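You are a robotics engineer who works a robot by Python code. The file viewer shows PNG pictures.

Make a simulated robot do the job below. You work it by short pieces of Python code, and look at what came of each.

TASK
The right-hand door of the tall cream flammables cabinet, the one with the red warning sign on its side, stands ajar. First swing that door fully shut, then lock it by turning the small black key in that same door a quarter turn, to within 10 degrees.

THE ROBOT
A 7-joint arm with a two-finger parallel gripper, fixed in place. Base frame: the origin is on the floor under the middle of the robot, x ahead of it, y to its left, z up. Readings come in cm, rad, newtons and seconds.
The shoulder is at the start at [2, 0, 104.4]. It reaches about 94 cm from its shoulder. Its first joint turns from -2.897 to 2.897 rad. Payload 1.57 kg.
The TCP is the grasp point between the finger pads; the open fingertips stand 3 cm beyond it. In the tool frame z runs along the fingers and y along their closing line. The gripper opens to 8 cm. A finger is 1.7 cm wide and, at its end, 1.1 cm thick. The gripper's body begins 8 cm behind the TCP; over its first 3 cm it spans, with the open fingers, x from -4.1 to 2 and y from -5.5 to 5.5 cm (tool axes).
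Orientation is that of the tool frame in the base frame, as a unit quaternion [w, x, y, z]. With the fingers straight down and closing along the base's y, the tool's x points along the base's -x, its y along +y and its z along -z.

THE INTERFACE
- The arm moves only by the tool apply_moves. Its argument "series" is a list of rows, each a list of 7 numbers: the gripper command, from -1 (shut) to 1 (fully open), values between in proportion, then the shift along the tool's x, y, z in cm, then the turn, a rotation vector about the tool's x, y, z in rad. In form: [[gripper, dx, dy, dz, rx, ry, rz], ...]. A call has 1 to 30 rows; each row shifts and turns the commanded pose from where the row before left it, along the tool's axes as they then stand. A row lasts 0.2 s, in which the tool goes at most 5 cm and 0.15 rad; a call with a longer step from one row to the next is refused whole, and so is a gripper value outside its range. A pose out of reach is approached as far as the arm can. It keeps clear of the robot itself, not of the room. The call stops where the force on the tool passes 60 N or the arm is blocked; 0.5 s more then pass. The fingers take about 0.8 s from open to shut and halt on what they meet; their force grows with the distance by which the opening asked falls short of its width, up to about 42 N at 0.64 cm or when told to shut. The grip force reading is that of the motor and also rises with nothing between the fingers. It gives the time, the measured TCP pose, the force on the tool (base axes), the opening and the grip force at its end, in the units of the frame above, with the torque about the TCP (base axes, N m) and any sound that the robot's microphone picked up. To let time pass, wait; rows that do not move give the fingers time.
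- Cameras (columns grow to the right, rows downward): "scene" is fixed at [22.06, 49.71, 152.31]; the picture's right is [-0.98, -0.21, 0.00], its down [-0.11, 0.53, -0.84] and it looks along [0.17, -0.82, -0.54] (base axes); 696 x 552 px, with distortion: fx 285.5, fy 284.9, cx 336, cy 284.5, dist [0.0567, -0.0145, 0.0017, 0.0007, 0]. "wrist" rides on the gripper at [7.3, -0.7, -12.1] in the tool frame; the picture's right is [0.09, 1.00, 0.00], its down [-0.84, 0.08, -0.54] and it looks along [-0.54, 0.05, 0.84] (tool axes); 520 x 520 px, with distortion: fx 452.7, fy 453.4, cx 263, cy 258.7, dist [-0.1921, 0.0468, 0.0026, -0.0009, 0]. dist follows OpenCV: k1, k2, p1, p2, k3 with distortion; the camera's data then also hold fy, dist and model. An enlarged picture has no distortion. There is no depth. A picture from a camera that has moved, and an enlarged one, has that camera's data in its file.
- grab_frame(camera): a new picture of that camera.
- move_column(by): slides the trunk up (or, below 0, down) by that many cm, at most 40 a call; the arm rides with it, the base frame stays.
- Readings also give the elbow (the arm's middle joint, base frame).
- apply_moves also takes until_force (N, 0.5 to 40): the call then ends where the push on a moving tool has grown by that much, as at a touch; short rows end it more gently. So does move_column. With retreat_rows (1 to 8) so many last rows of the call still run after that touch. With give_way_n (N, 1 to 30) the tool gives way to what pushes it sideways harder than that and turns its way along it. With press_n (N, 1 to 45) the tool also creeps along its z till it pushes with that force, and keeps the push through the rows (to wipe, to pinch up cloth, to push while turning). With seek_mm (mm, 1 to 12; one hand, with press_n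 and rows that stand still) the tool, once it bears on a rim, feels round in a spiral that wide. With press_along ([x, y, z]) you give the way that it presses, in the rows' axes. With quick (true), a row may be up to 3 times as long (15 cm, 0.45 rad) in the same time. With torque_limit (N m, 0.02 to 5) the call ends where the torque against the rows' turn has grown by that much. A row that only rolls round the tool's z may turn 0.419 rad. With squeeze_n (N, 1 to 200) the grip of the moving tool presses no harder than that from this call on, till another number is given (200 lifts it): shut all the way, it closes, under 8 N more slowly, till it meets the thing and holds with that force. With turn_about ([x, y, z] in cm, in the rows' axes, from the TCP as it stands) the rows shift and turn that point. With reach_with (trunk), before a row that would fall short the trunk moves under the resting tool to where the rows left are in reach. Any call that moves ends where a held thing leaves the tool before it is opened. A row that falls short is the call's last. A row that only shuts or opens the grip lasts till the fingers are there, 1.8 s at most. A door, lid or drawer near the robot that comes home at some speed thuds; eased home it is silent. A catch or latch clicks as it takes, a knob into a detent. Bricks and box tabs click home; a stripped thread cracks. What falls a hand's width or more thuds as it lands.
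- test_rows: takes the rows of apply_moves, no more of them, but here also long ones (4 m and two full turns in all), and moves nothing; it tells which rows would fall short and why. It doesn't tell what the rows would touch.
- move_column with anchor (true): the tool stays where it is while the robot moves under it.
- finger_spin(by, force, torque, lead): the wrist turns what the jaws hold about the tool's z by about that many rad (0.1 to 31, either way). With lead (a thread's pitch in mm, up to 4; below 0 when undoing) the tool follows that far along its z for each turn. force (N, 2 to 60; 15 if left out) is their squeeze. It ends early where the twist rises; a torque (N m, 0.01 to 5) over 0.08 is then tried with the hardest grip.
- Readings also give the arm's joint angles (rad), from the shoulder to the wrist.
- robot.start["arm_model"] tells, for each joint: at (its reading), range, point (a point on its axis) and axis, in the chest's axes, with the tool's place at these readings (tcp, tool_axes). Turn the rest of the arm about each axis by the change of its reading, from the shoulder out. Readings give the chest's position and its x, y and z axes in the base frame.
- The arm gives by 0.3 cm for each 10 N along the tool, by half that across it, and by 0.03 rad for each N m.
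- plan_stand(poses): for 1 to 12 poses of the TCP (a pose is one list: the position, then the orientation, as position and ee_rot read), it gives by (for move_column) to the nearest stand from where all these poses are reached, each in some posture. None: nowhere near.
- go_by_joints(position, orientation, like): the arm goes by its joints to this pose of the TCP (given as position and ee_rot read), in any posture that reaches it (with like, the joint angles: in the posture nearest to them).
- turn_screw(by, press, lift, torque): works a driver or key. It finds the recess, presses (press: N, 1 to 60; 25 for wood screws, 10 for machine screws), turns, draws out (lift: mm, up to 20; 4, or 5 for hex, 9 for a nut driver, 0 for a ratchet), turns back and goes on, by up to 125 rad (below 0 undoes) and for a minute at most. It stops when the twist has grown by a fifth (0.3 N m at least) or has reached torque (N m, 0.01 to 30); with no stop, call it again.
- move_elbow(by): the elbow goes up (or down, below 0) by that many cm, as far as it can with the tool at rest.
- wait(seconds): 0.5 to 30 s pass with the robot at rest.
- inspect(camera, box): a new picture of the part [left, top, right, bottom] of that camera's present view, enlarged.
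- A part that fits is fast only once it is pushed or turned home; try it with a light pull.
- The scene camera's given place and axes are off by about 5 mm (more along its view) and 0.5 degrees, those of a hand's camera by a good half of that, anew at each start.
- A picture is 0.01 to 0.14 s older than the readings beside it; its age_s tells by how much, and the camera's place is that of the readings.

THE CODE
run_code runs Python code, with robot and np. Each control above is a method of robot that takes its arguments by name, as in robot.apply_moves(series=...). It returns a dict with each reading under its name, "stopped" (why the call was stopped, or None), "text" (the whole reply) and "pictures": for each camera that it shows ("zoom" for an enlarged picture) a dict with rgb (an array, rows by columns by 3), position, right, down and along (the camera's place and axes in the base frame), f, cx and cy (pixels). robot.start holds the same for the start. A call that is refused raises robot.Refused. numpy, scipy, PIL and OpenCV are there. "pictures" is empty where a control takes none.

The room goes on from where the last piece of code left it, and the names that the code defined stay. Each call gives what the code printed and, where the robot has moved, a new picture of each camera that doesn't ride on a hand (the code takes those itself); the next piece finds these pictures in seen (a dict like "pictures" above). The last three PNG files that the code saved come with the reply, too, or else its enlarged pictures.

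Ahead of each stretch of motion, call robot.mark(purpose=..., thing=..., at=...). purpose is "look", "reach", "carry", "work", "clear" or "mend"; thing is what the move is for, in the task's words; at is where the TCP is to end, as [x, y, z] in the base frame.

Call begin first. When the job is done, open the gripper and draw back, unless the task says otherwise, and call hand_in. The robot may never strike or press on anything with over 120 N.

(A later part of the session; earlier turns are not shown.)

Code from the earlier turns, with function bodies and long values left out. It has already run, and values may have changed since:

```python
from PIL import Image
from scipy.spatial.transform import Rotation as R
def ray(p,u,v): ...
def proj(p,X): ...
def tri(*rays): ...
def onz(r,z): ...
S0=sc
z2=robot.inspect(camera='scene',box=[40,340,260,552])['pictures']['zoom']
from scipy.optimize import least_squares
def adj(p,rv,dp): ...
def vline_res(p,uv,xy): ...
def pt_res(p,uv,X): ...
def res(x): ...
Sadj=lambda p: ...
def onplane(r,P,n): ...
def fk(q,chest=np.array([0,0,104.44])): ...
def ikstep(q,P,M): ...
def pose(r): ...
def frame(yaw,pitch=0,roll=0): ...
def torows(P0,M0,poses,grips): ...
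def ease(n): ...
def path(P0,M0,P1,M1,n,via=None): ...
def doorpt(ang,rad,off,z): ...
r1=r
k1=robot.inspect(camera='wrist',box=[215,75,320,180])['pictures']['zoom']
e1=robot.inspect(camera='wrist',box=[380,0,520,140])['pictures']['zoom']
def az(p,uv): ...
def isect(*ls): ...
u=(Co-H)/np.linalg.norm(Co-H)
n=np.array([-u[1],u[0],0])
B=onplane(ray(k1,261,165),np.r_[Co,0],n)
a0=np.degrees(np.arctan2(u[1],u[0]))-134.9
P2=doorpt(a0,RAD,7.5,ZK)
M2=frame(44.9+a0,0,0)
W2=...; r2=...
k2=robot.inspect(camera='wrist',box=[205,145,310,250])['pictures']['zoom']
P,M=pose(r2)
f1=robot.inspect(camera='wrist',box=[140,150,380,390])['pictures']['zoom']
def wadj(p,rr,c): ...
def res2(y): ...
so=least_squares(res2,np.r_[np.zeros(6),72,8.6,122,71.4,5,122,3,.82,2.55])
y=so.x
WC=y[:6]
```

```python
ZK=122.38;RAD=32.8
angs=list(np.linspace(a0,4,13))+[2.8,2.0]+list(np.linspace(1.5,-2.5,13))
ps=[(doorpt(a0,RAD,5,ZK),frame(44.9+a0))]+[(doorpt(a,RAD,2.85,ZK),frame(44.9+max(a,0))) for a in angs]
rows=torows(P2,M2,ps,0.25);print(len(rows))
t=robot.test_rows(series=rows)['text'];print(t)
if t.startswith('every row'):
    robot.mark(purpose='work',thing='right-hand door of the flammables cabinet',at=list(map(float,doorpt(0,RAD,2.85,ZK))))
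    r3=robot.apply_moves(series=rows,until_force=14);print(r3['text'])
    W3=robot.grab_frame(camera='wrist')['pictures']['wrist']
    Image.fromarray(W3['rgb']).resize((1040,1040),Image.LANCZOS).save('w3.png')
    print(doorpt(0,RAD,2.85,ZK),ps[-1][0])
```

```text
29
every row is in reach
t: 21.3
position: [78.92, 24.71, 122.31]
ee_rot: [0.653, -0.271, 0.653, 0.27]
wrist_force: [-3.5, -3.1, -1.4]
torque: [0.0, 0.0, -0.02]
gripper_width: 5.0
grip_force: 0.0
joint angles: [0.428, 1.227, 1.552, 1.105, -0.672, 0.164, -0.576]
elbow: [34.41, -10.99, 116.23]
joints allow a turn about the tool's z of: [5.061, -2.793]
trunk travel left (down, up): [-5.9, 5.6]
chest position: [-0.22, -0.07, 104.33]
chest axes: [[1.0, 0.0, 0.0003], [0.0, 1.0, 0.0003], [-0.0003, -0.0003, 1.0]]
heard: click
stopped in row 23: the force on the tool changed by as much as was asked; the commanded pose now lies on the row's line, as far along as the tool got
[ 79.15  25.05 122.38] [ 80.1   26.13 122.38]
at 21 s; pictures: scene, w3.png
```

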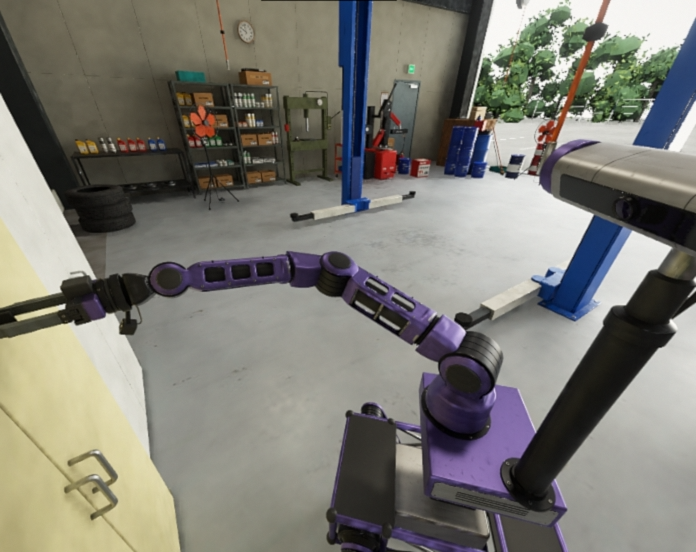

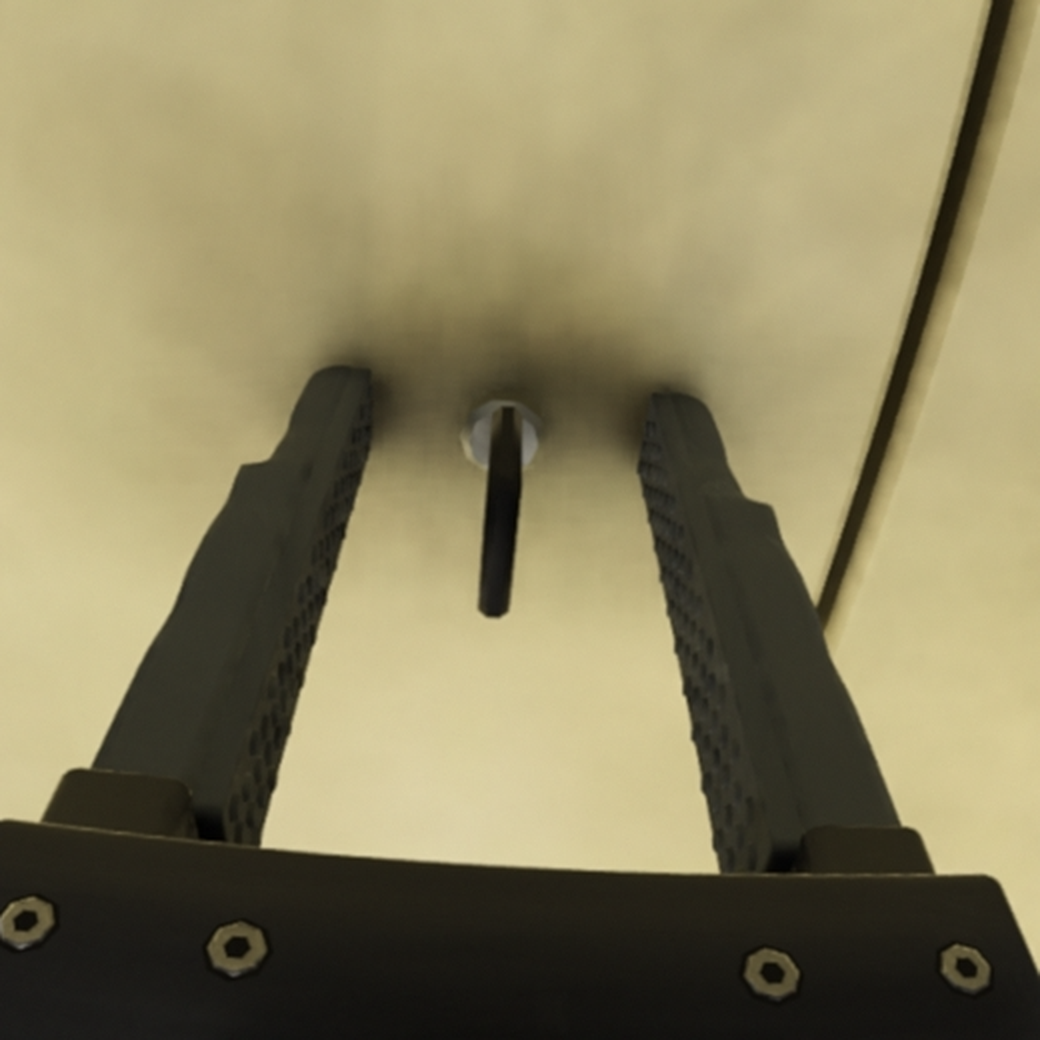

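```python
s3=robot.inspect(camera='scene',box=[10,400,190,550])['pictures']['zoom']
f3=robot.inspect(camera='wrist',box=[160,150,350,340])['pictures']['zoom']
e3=robot.inspect(camera='wrist',box=[380,60,520,200])['pictures']['zoom']
P,M=pose(r3)
print(proj(wadj(f3,r3,WC),[P+M@np.array(v) for v in [(0,0,3),(0,0,2.45),(-1.3,0,-1.15),(1.3,0,-1.0),(1.3,0,1.3)]]))
```

```text
[[265.16 176.8 ]
 [264.91 195.47]
 [253.38 441.86]
 [273.41 240.4 ]
 [273.48 144.99]]
at 21 s; pictures: 029_zoom.png, 030_zoom.png, 031_zoom.png
```

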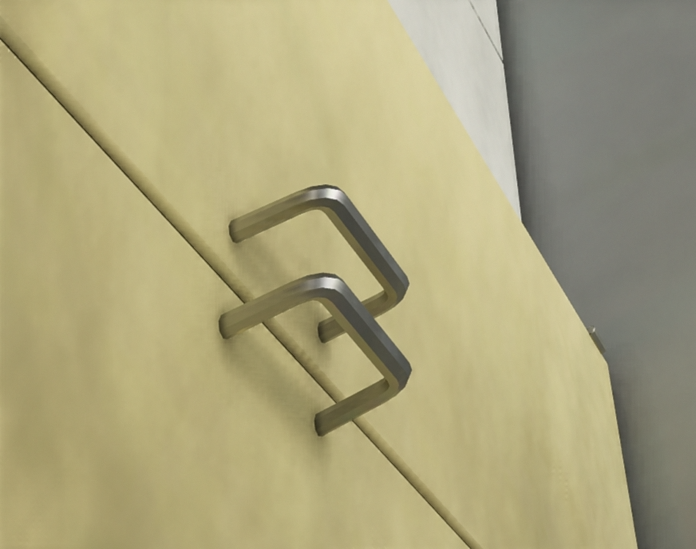

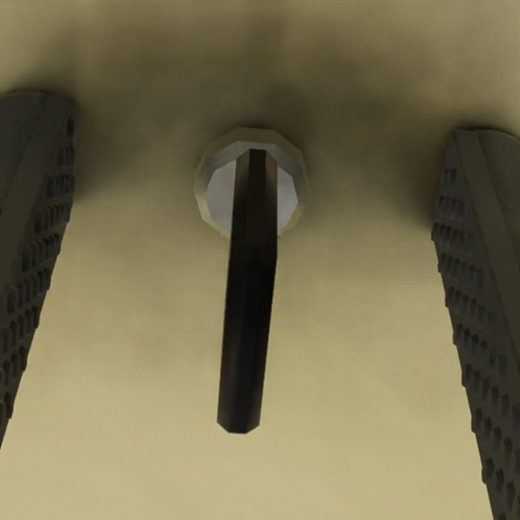

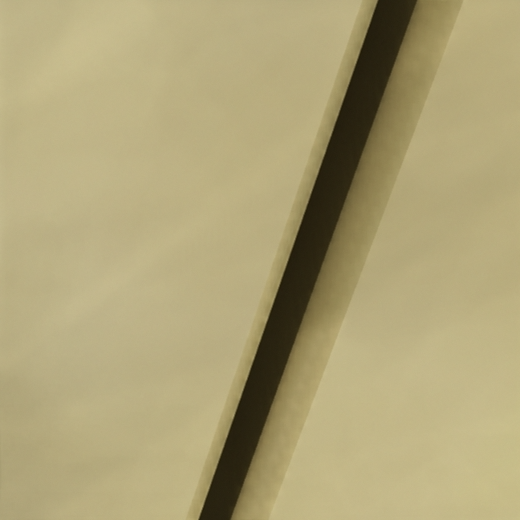

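```python
nn=-M[:,2]
for a,b,zz in [((223,326),(233,231),91.8),((318,426),(321,332),80.7)]:
    A=onz(ray(Sadj(s3),*a),zz);Bq=onz(ray(Sadj(s3),*b),zz);print(A,Bq,'step',(Bq-A)@nn)
F=onplane(ray(wadj(f3,r3,WC),252,189),P+2.45*M[:,2],M[:,2]);print(F,M.T@(F-P))
E=onplane(ray(wadj(f3,r3,WC),238.5,432),P-1.15*M[:,2],M[:,2]);print(M.T@(E-P))
for uv in [(150,78),(290,292),(398,425)]:
    o,d=ray(Sadj(z2),*uv);t=np.linalg.norm(np.array([105.5,6.5])-o[:2])/np.linalg.norm(d[:2]);print(o+t*d)
print(proj(Sadj(S0),[[105.5,6.5,z] for z in (100,110,120,125)]))
Image.fromarray(S0['rgb'][150:420,0:200]).resize((800,1080),Image.LANCZOS).save('c.png')
```

```text
[74.3  33.75 91.8 ] [78.11 29.91 91.8 ] step 0.022648542242879367
[74.22 33.82 80.7 ] [78.12 29.92 80.7 ] step 0.003076175683167161
[ 80.78  26.32 122.23] [ 0.08 -0.18  2.45]
[-1.17 -0.18 -1.15]
[105.91   7.32  86.4 ]
[105.96   7.42  43.88]
[105.     5.53  -0.64]
[[ 54.32 331.69]
 [ 33.2  300.41]
 [  8.49 263.98]
 [ -5.46 243.41]]
at 21 s; pictures: c.png
```

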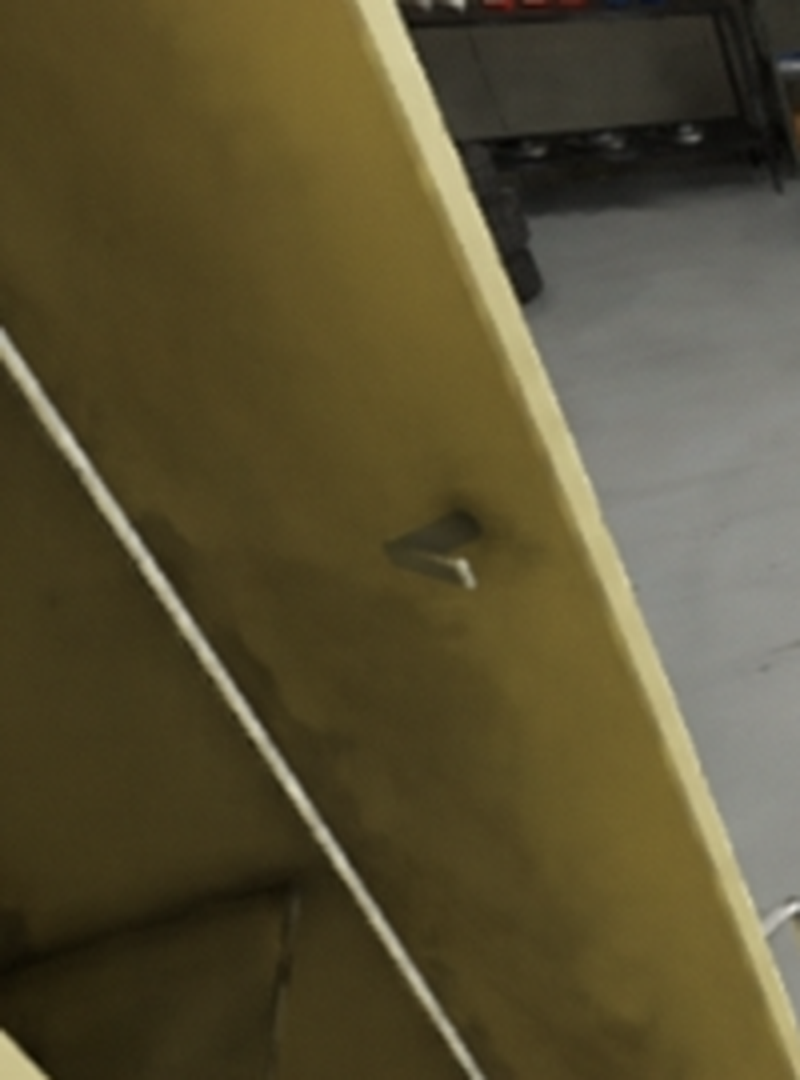

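```python
Pg=P+M@np.array([0.06,-0.18,-0.95])
robot.mark(purpose='reach',thing='small black key',at=list(map(float,Pg)))
r4=robot.apply_moves(series=[[0.25,0.04,-0.06,-0.5,0,0,0],[-0.2,0.06,-0.12,-0.55,0,0,0],[-1,0,0,0,0,0,0],[-1,0,0,0,0,0,0]],squeeze_n=25)
print(r4['text'])
f4=robot.inspect(camera='wrist',box=[160,150,350,340])['pictures']['zoom']
s4=robot.inspect(camera='scene',box=[10,400,190,550])['pictures']['zoom']
```

```text
t: 23.5
position: [78.29, 23.89, 122.27]
ee_rot: [0.653, -0.271, 0.654, 0.27]
wrist_force: [-1.5, 1.5, -0.7]
mean force: [-1.56, 0.64, 0.45]
torque: [0.03, -0.06, -0.05]
gripper_width: 0.48
grip_force: 41.8
joint angles: [0.463, 1.22, 1.552, 1.15, -0.668, 0.148, -0.569]
elbow: [33.88, -11.83, 116.84]
joints allow a turn about the tool's z of: [5.061, -2.793]
trunk travel left (down, up): [-5.9, 5.6]
chest position: [-0.2, -0.03, 104.33]
chest axes: [[1.0, 0.0, 0.0], [0.0, 1.0, -0.0002], [0.0, 0.0002, 1.0]]
at 24 s; pictures: scene, 033_zoom.png, 034_zoom.png
```

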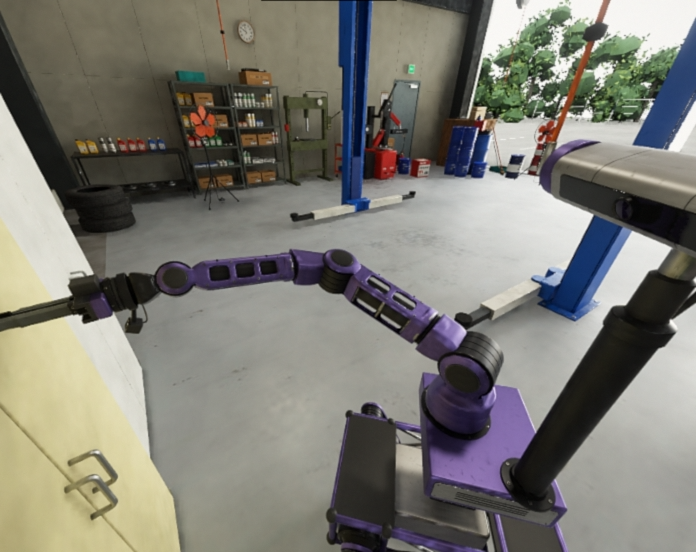

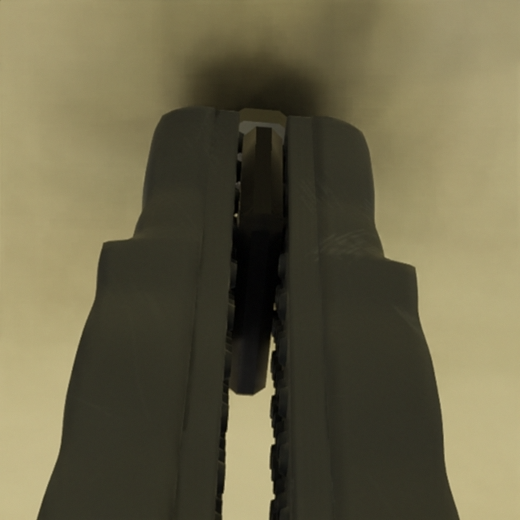

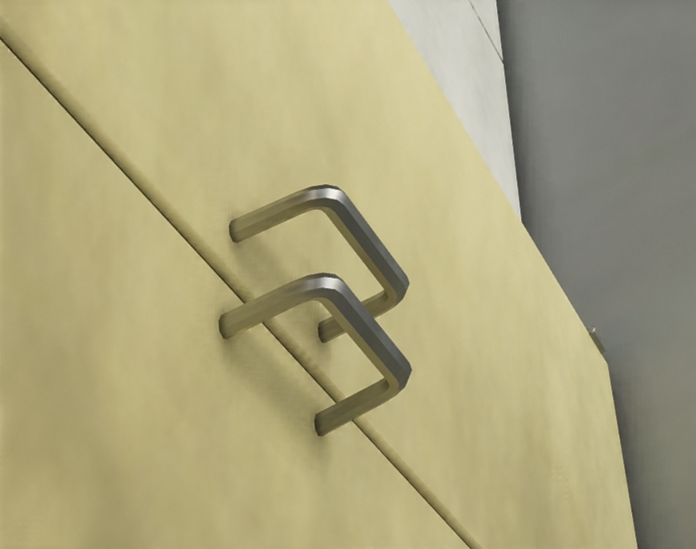

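```python
st=[0.02,0.02,0.025,0.025,0.03,0.03,0.04,0.06]
en=[0.07,0.05,0.04,0.03,0.02]
mid=(np.pi/2+0.01-sum(st)-sum(en))/11
rows=[[-1,0,0,0,0,0,float(a)] for a in st+[mid]*11+en]
robot.mark(purpose='work',thing='small black key',at=list(map(float,Pg)))
r5=robot.apply_moves(series=rows,torque_limit=0.35);print(r5['text'])
print(np.degrees(R.from_matrix(pose(r4)[1].T@pose(r5)[1]).as_rotvec()))
f5=robot.inspect(camera='wrist',box=[160,150,350,340])['pictures']['zoom']
```

```text
t: 28.5
position: [78.09, 24.05, 122.58]
ee_rot: [0.271, 0.271, 0.653, 0.653]
wrist_force: [-5.2, 3.1, 0.0]
torque: [-0.26, -0.29, 0.22]
gripper_width: 0.48
grip_force: 25.1
joint angles: [0.452, 1.126, 1.408, 1.152, 0.106, 0.12, 0.368]
elbow: [33.07, -11.06, 119.34]
joints allow a turn about the tool's z of: [3.491, -4.363]
trunk travel left (down, up): [-5.9, 5.6]
chest position: [-0.24, -0.02, 104.33]
chest axes: [[1.0, 0.0, 0.0006], [0.0, 1.0, -0.0004], [-0.0006, 0.0004, 1.0]]
heard: click
[-0.04 -0.12 90.04]
at 29 s; pictures: scene, 037_zoom.png
```

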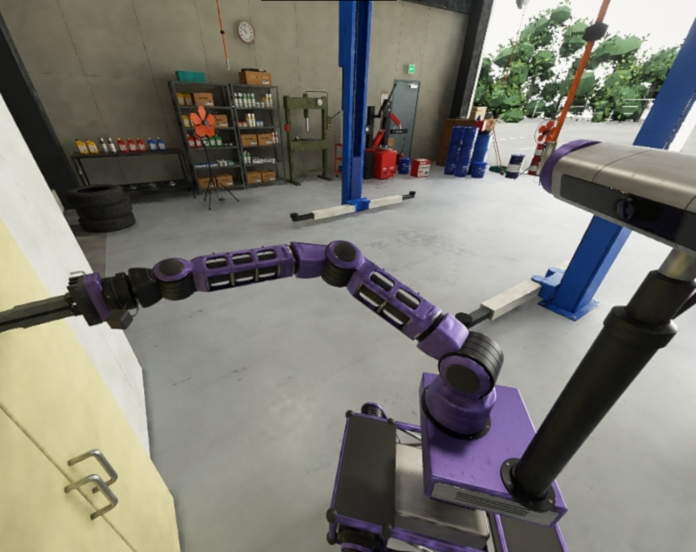

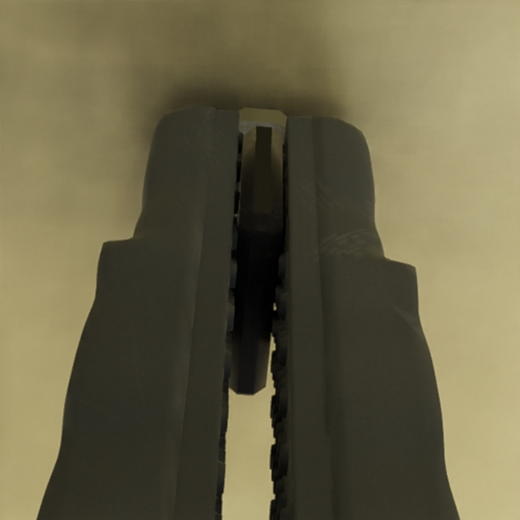

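```python
P,M=pose(r5)
robot.mark(purpose='clear',thing='small black key',at=list(map(float,P-15*M[:,2])))
rows=[[-0.3,0,0,0,0,0,0]]+[[g,0,0,-d,0,0,0] for g,d in zip([0.2,0.7,1,1,1,1],[1,2.5,4,4,2.5,1])]
r6=robot.apply_moves(series=rows);print(r6['text'])
W6=robot.grab_frame(camera='wrist')['pictures']['wrist']
c=proj(W6,[P+1*M[:,2]])[0]
k6=robot.inspect(camera='wrist',box=[int(c[0]-55),int(c[1]-45),int(c[0]+45),int(c[1]+55)])['pictures']['zoom']
s6=robot.inspect(camera='scene',box=[10,400,190,550])['pictures']['zoom']
Image.fromarray(W6['rgb']).save('w6.png');Image.fromarray(k6['rgb']).save('k6.png');Image.fromarray(s6['rgb']).save('s6.png')
for a in (80,90,100):
    d=frame(44.9,0,a)[:,0];q=proj(k6,[F-3.6*M[:,2]+1.3*d,F-3.6*M[:,2]-1.3*d]);print(a,q.ravel(),np.degrees(np.arctan2(*(q[1]-q[0]))))
```

```text
t: 31.4
position: [67.61, 13.42, 122.24]
ee_rot: [0.267, 0.275, 0.652, 0.654]
wrist_force: [-0.1, 0.2, 0.3]
torque: [-0.01, -0.01, -0.02]
gripper_width: 7.99
grip_force: 0.1
joint angles: [0.942, 1.117, 1.634, 1.676, 0.12, 0.037, 0.347]
elbow: [23.96, -24.33, 120.24]
joints allow a turn about the tool's z of: [3.84, -4.712]
trunk travel left (down, up): [-5.9, 5.6]
chest position: [-0.2, -0.05, 104.33]
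chest axes: [[1.0, 0.0, 0.0], [0.0, 1.0, 0.0], [0.0, 0.0, 1.0]]
80 [248.85 180.79 268.38 395.15] 5.207448463587071
90 [267.93 180.72 250.28 395.22] -4.704810926322803
100 [286.71 184.07 232.41 392.19] -14.624095937187668
at 31 s; pictures: scene, w6.png, k6.png, s6.png
```

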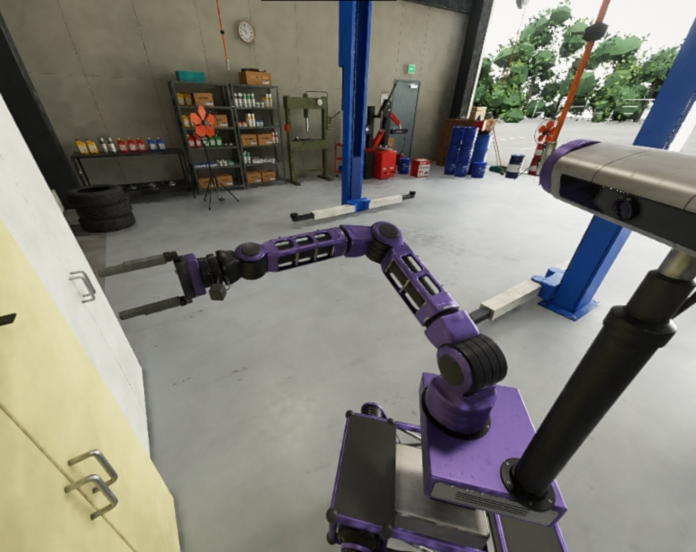

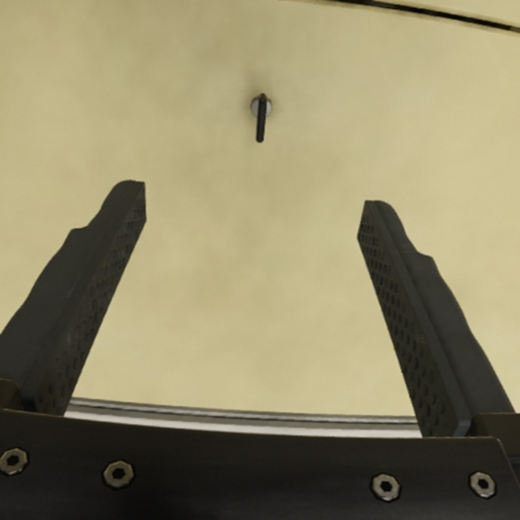

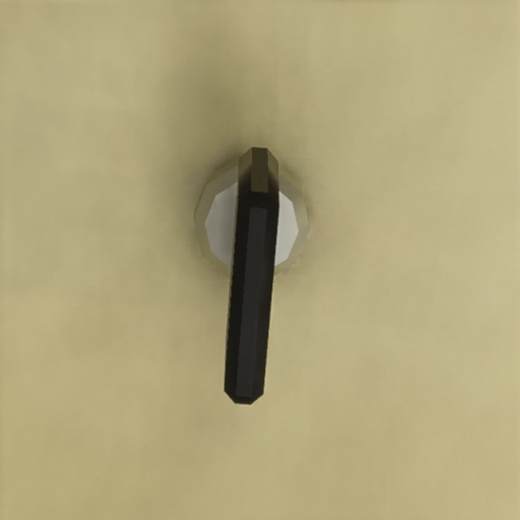

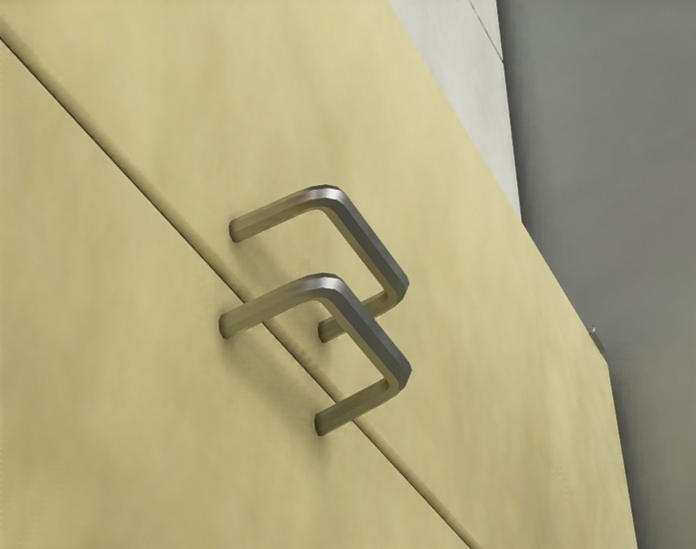

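Request:
hand_in()

```text
Handed in.
```

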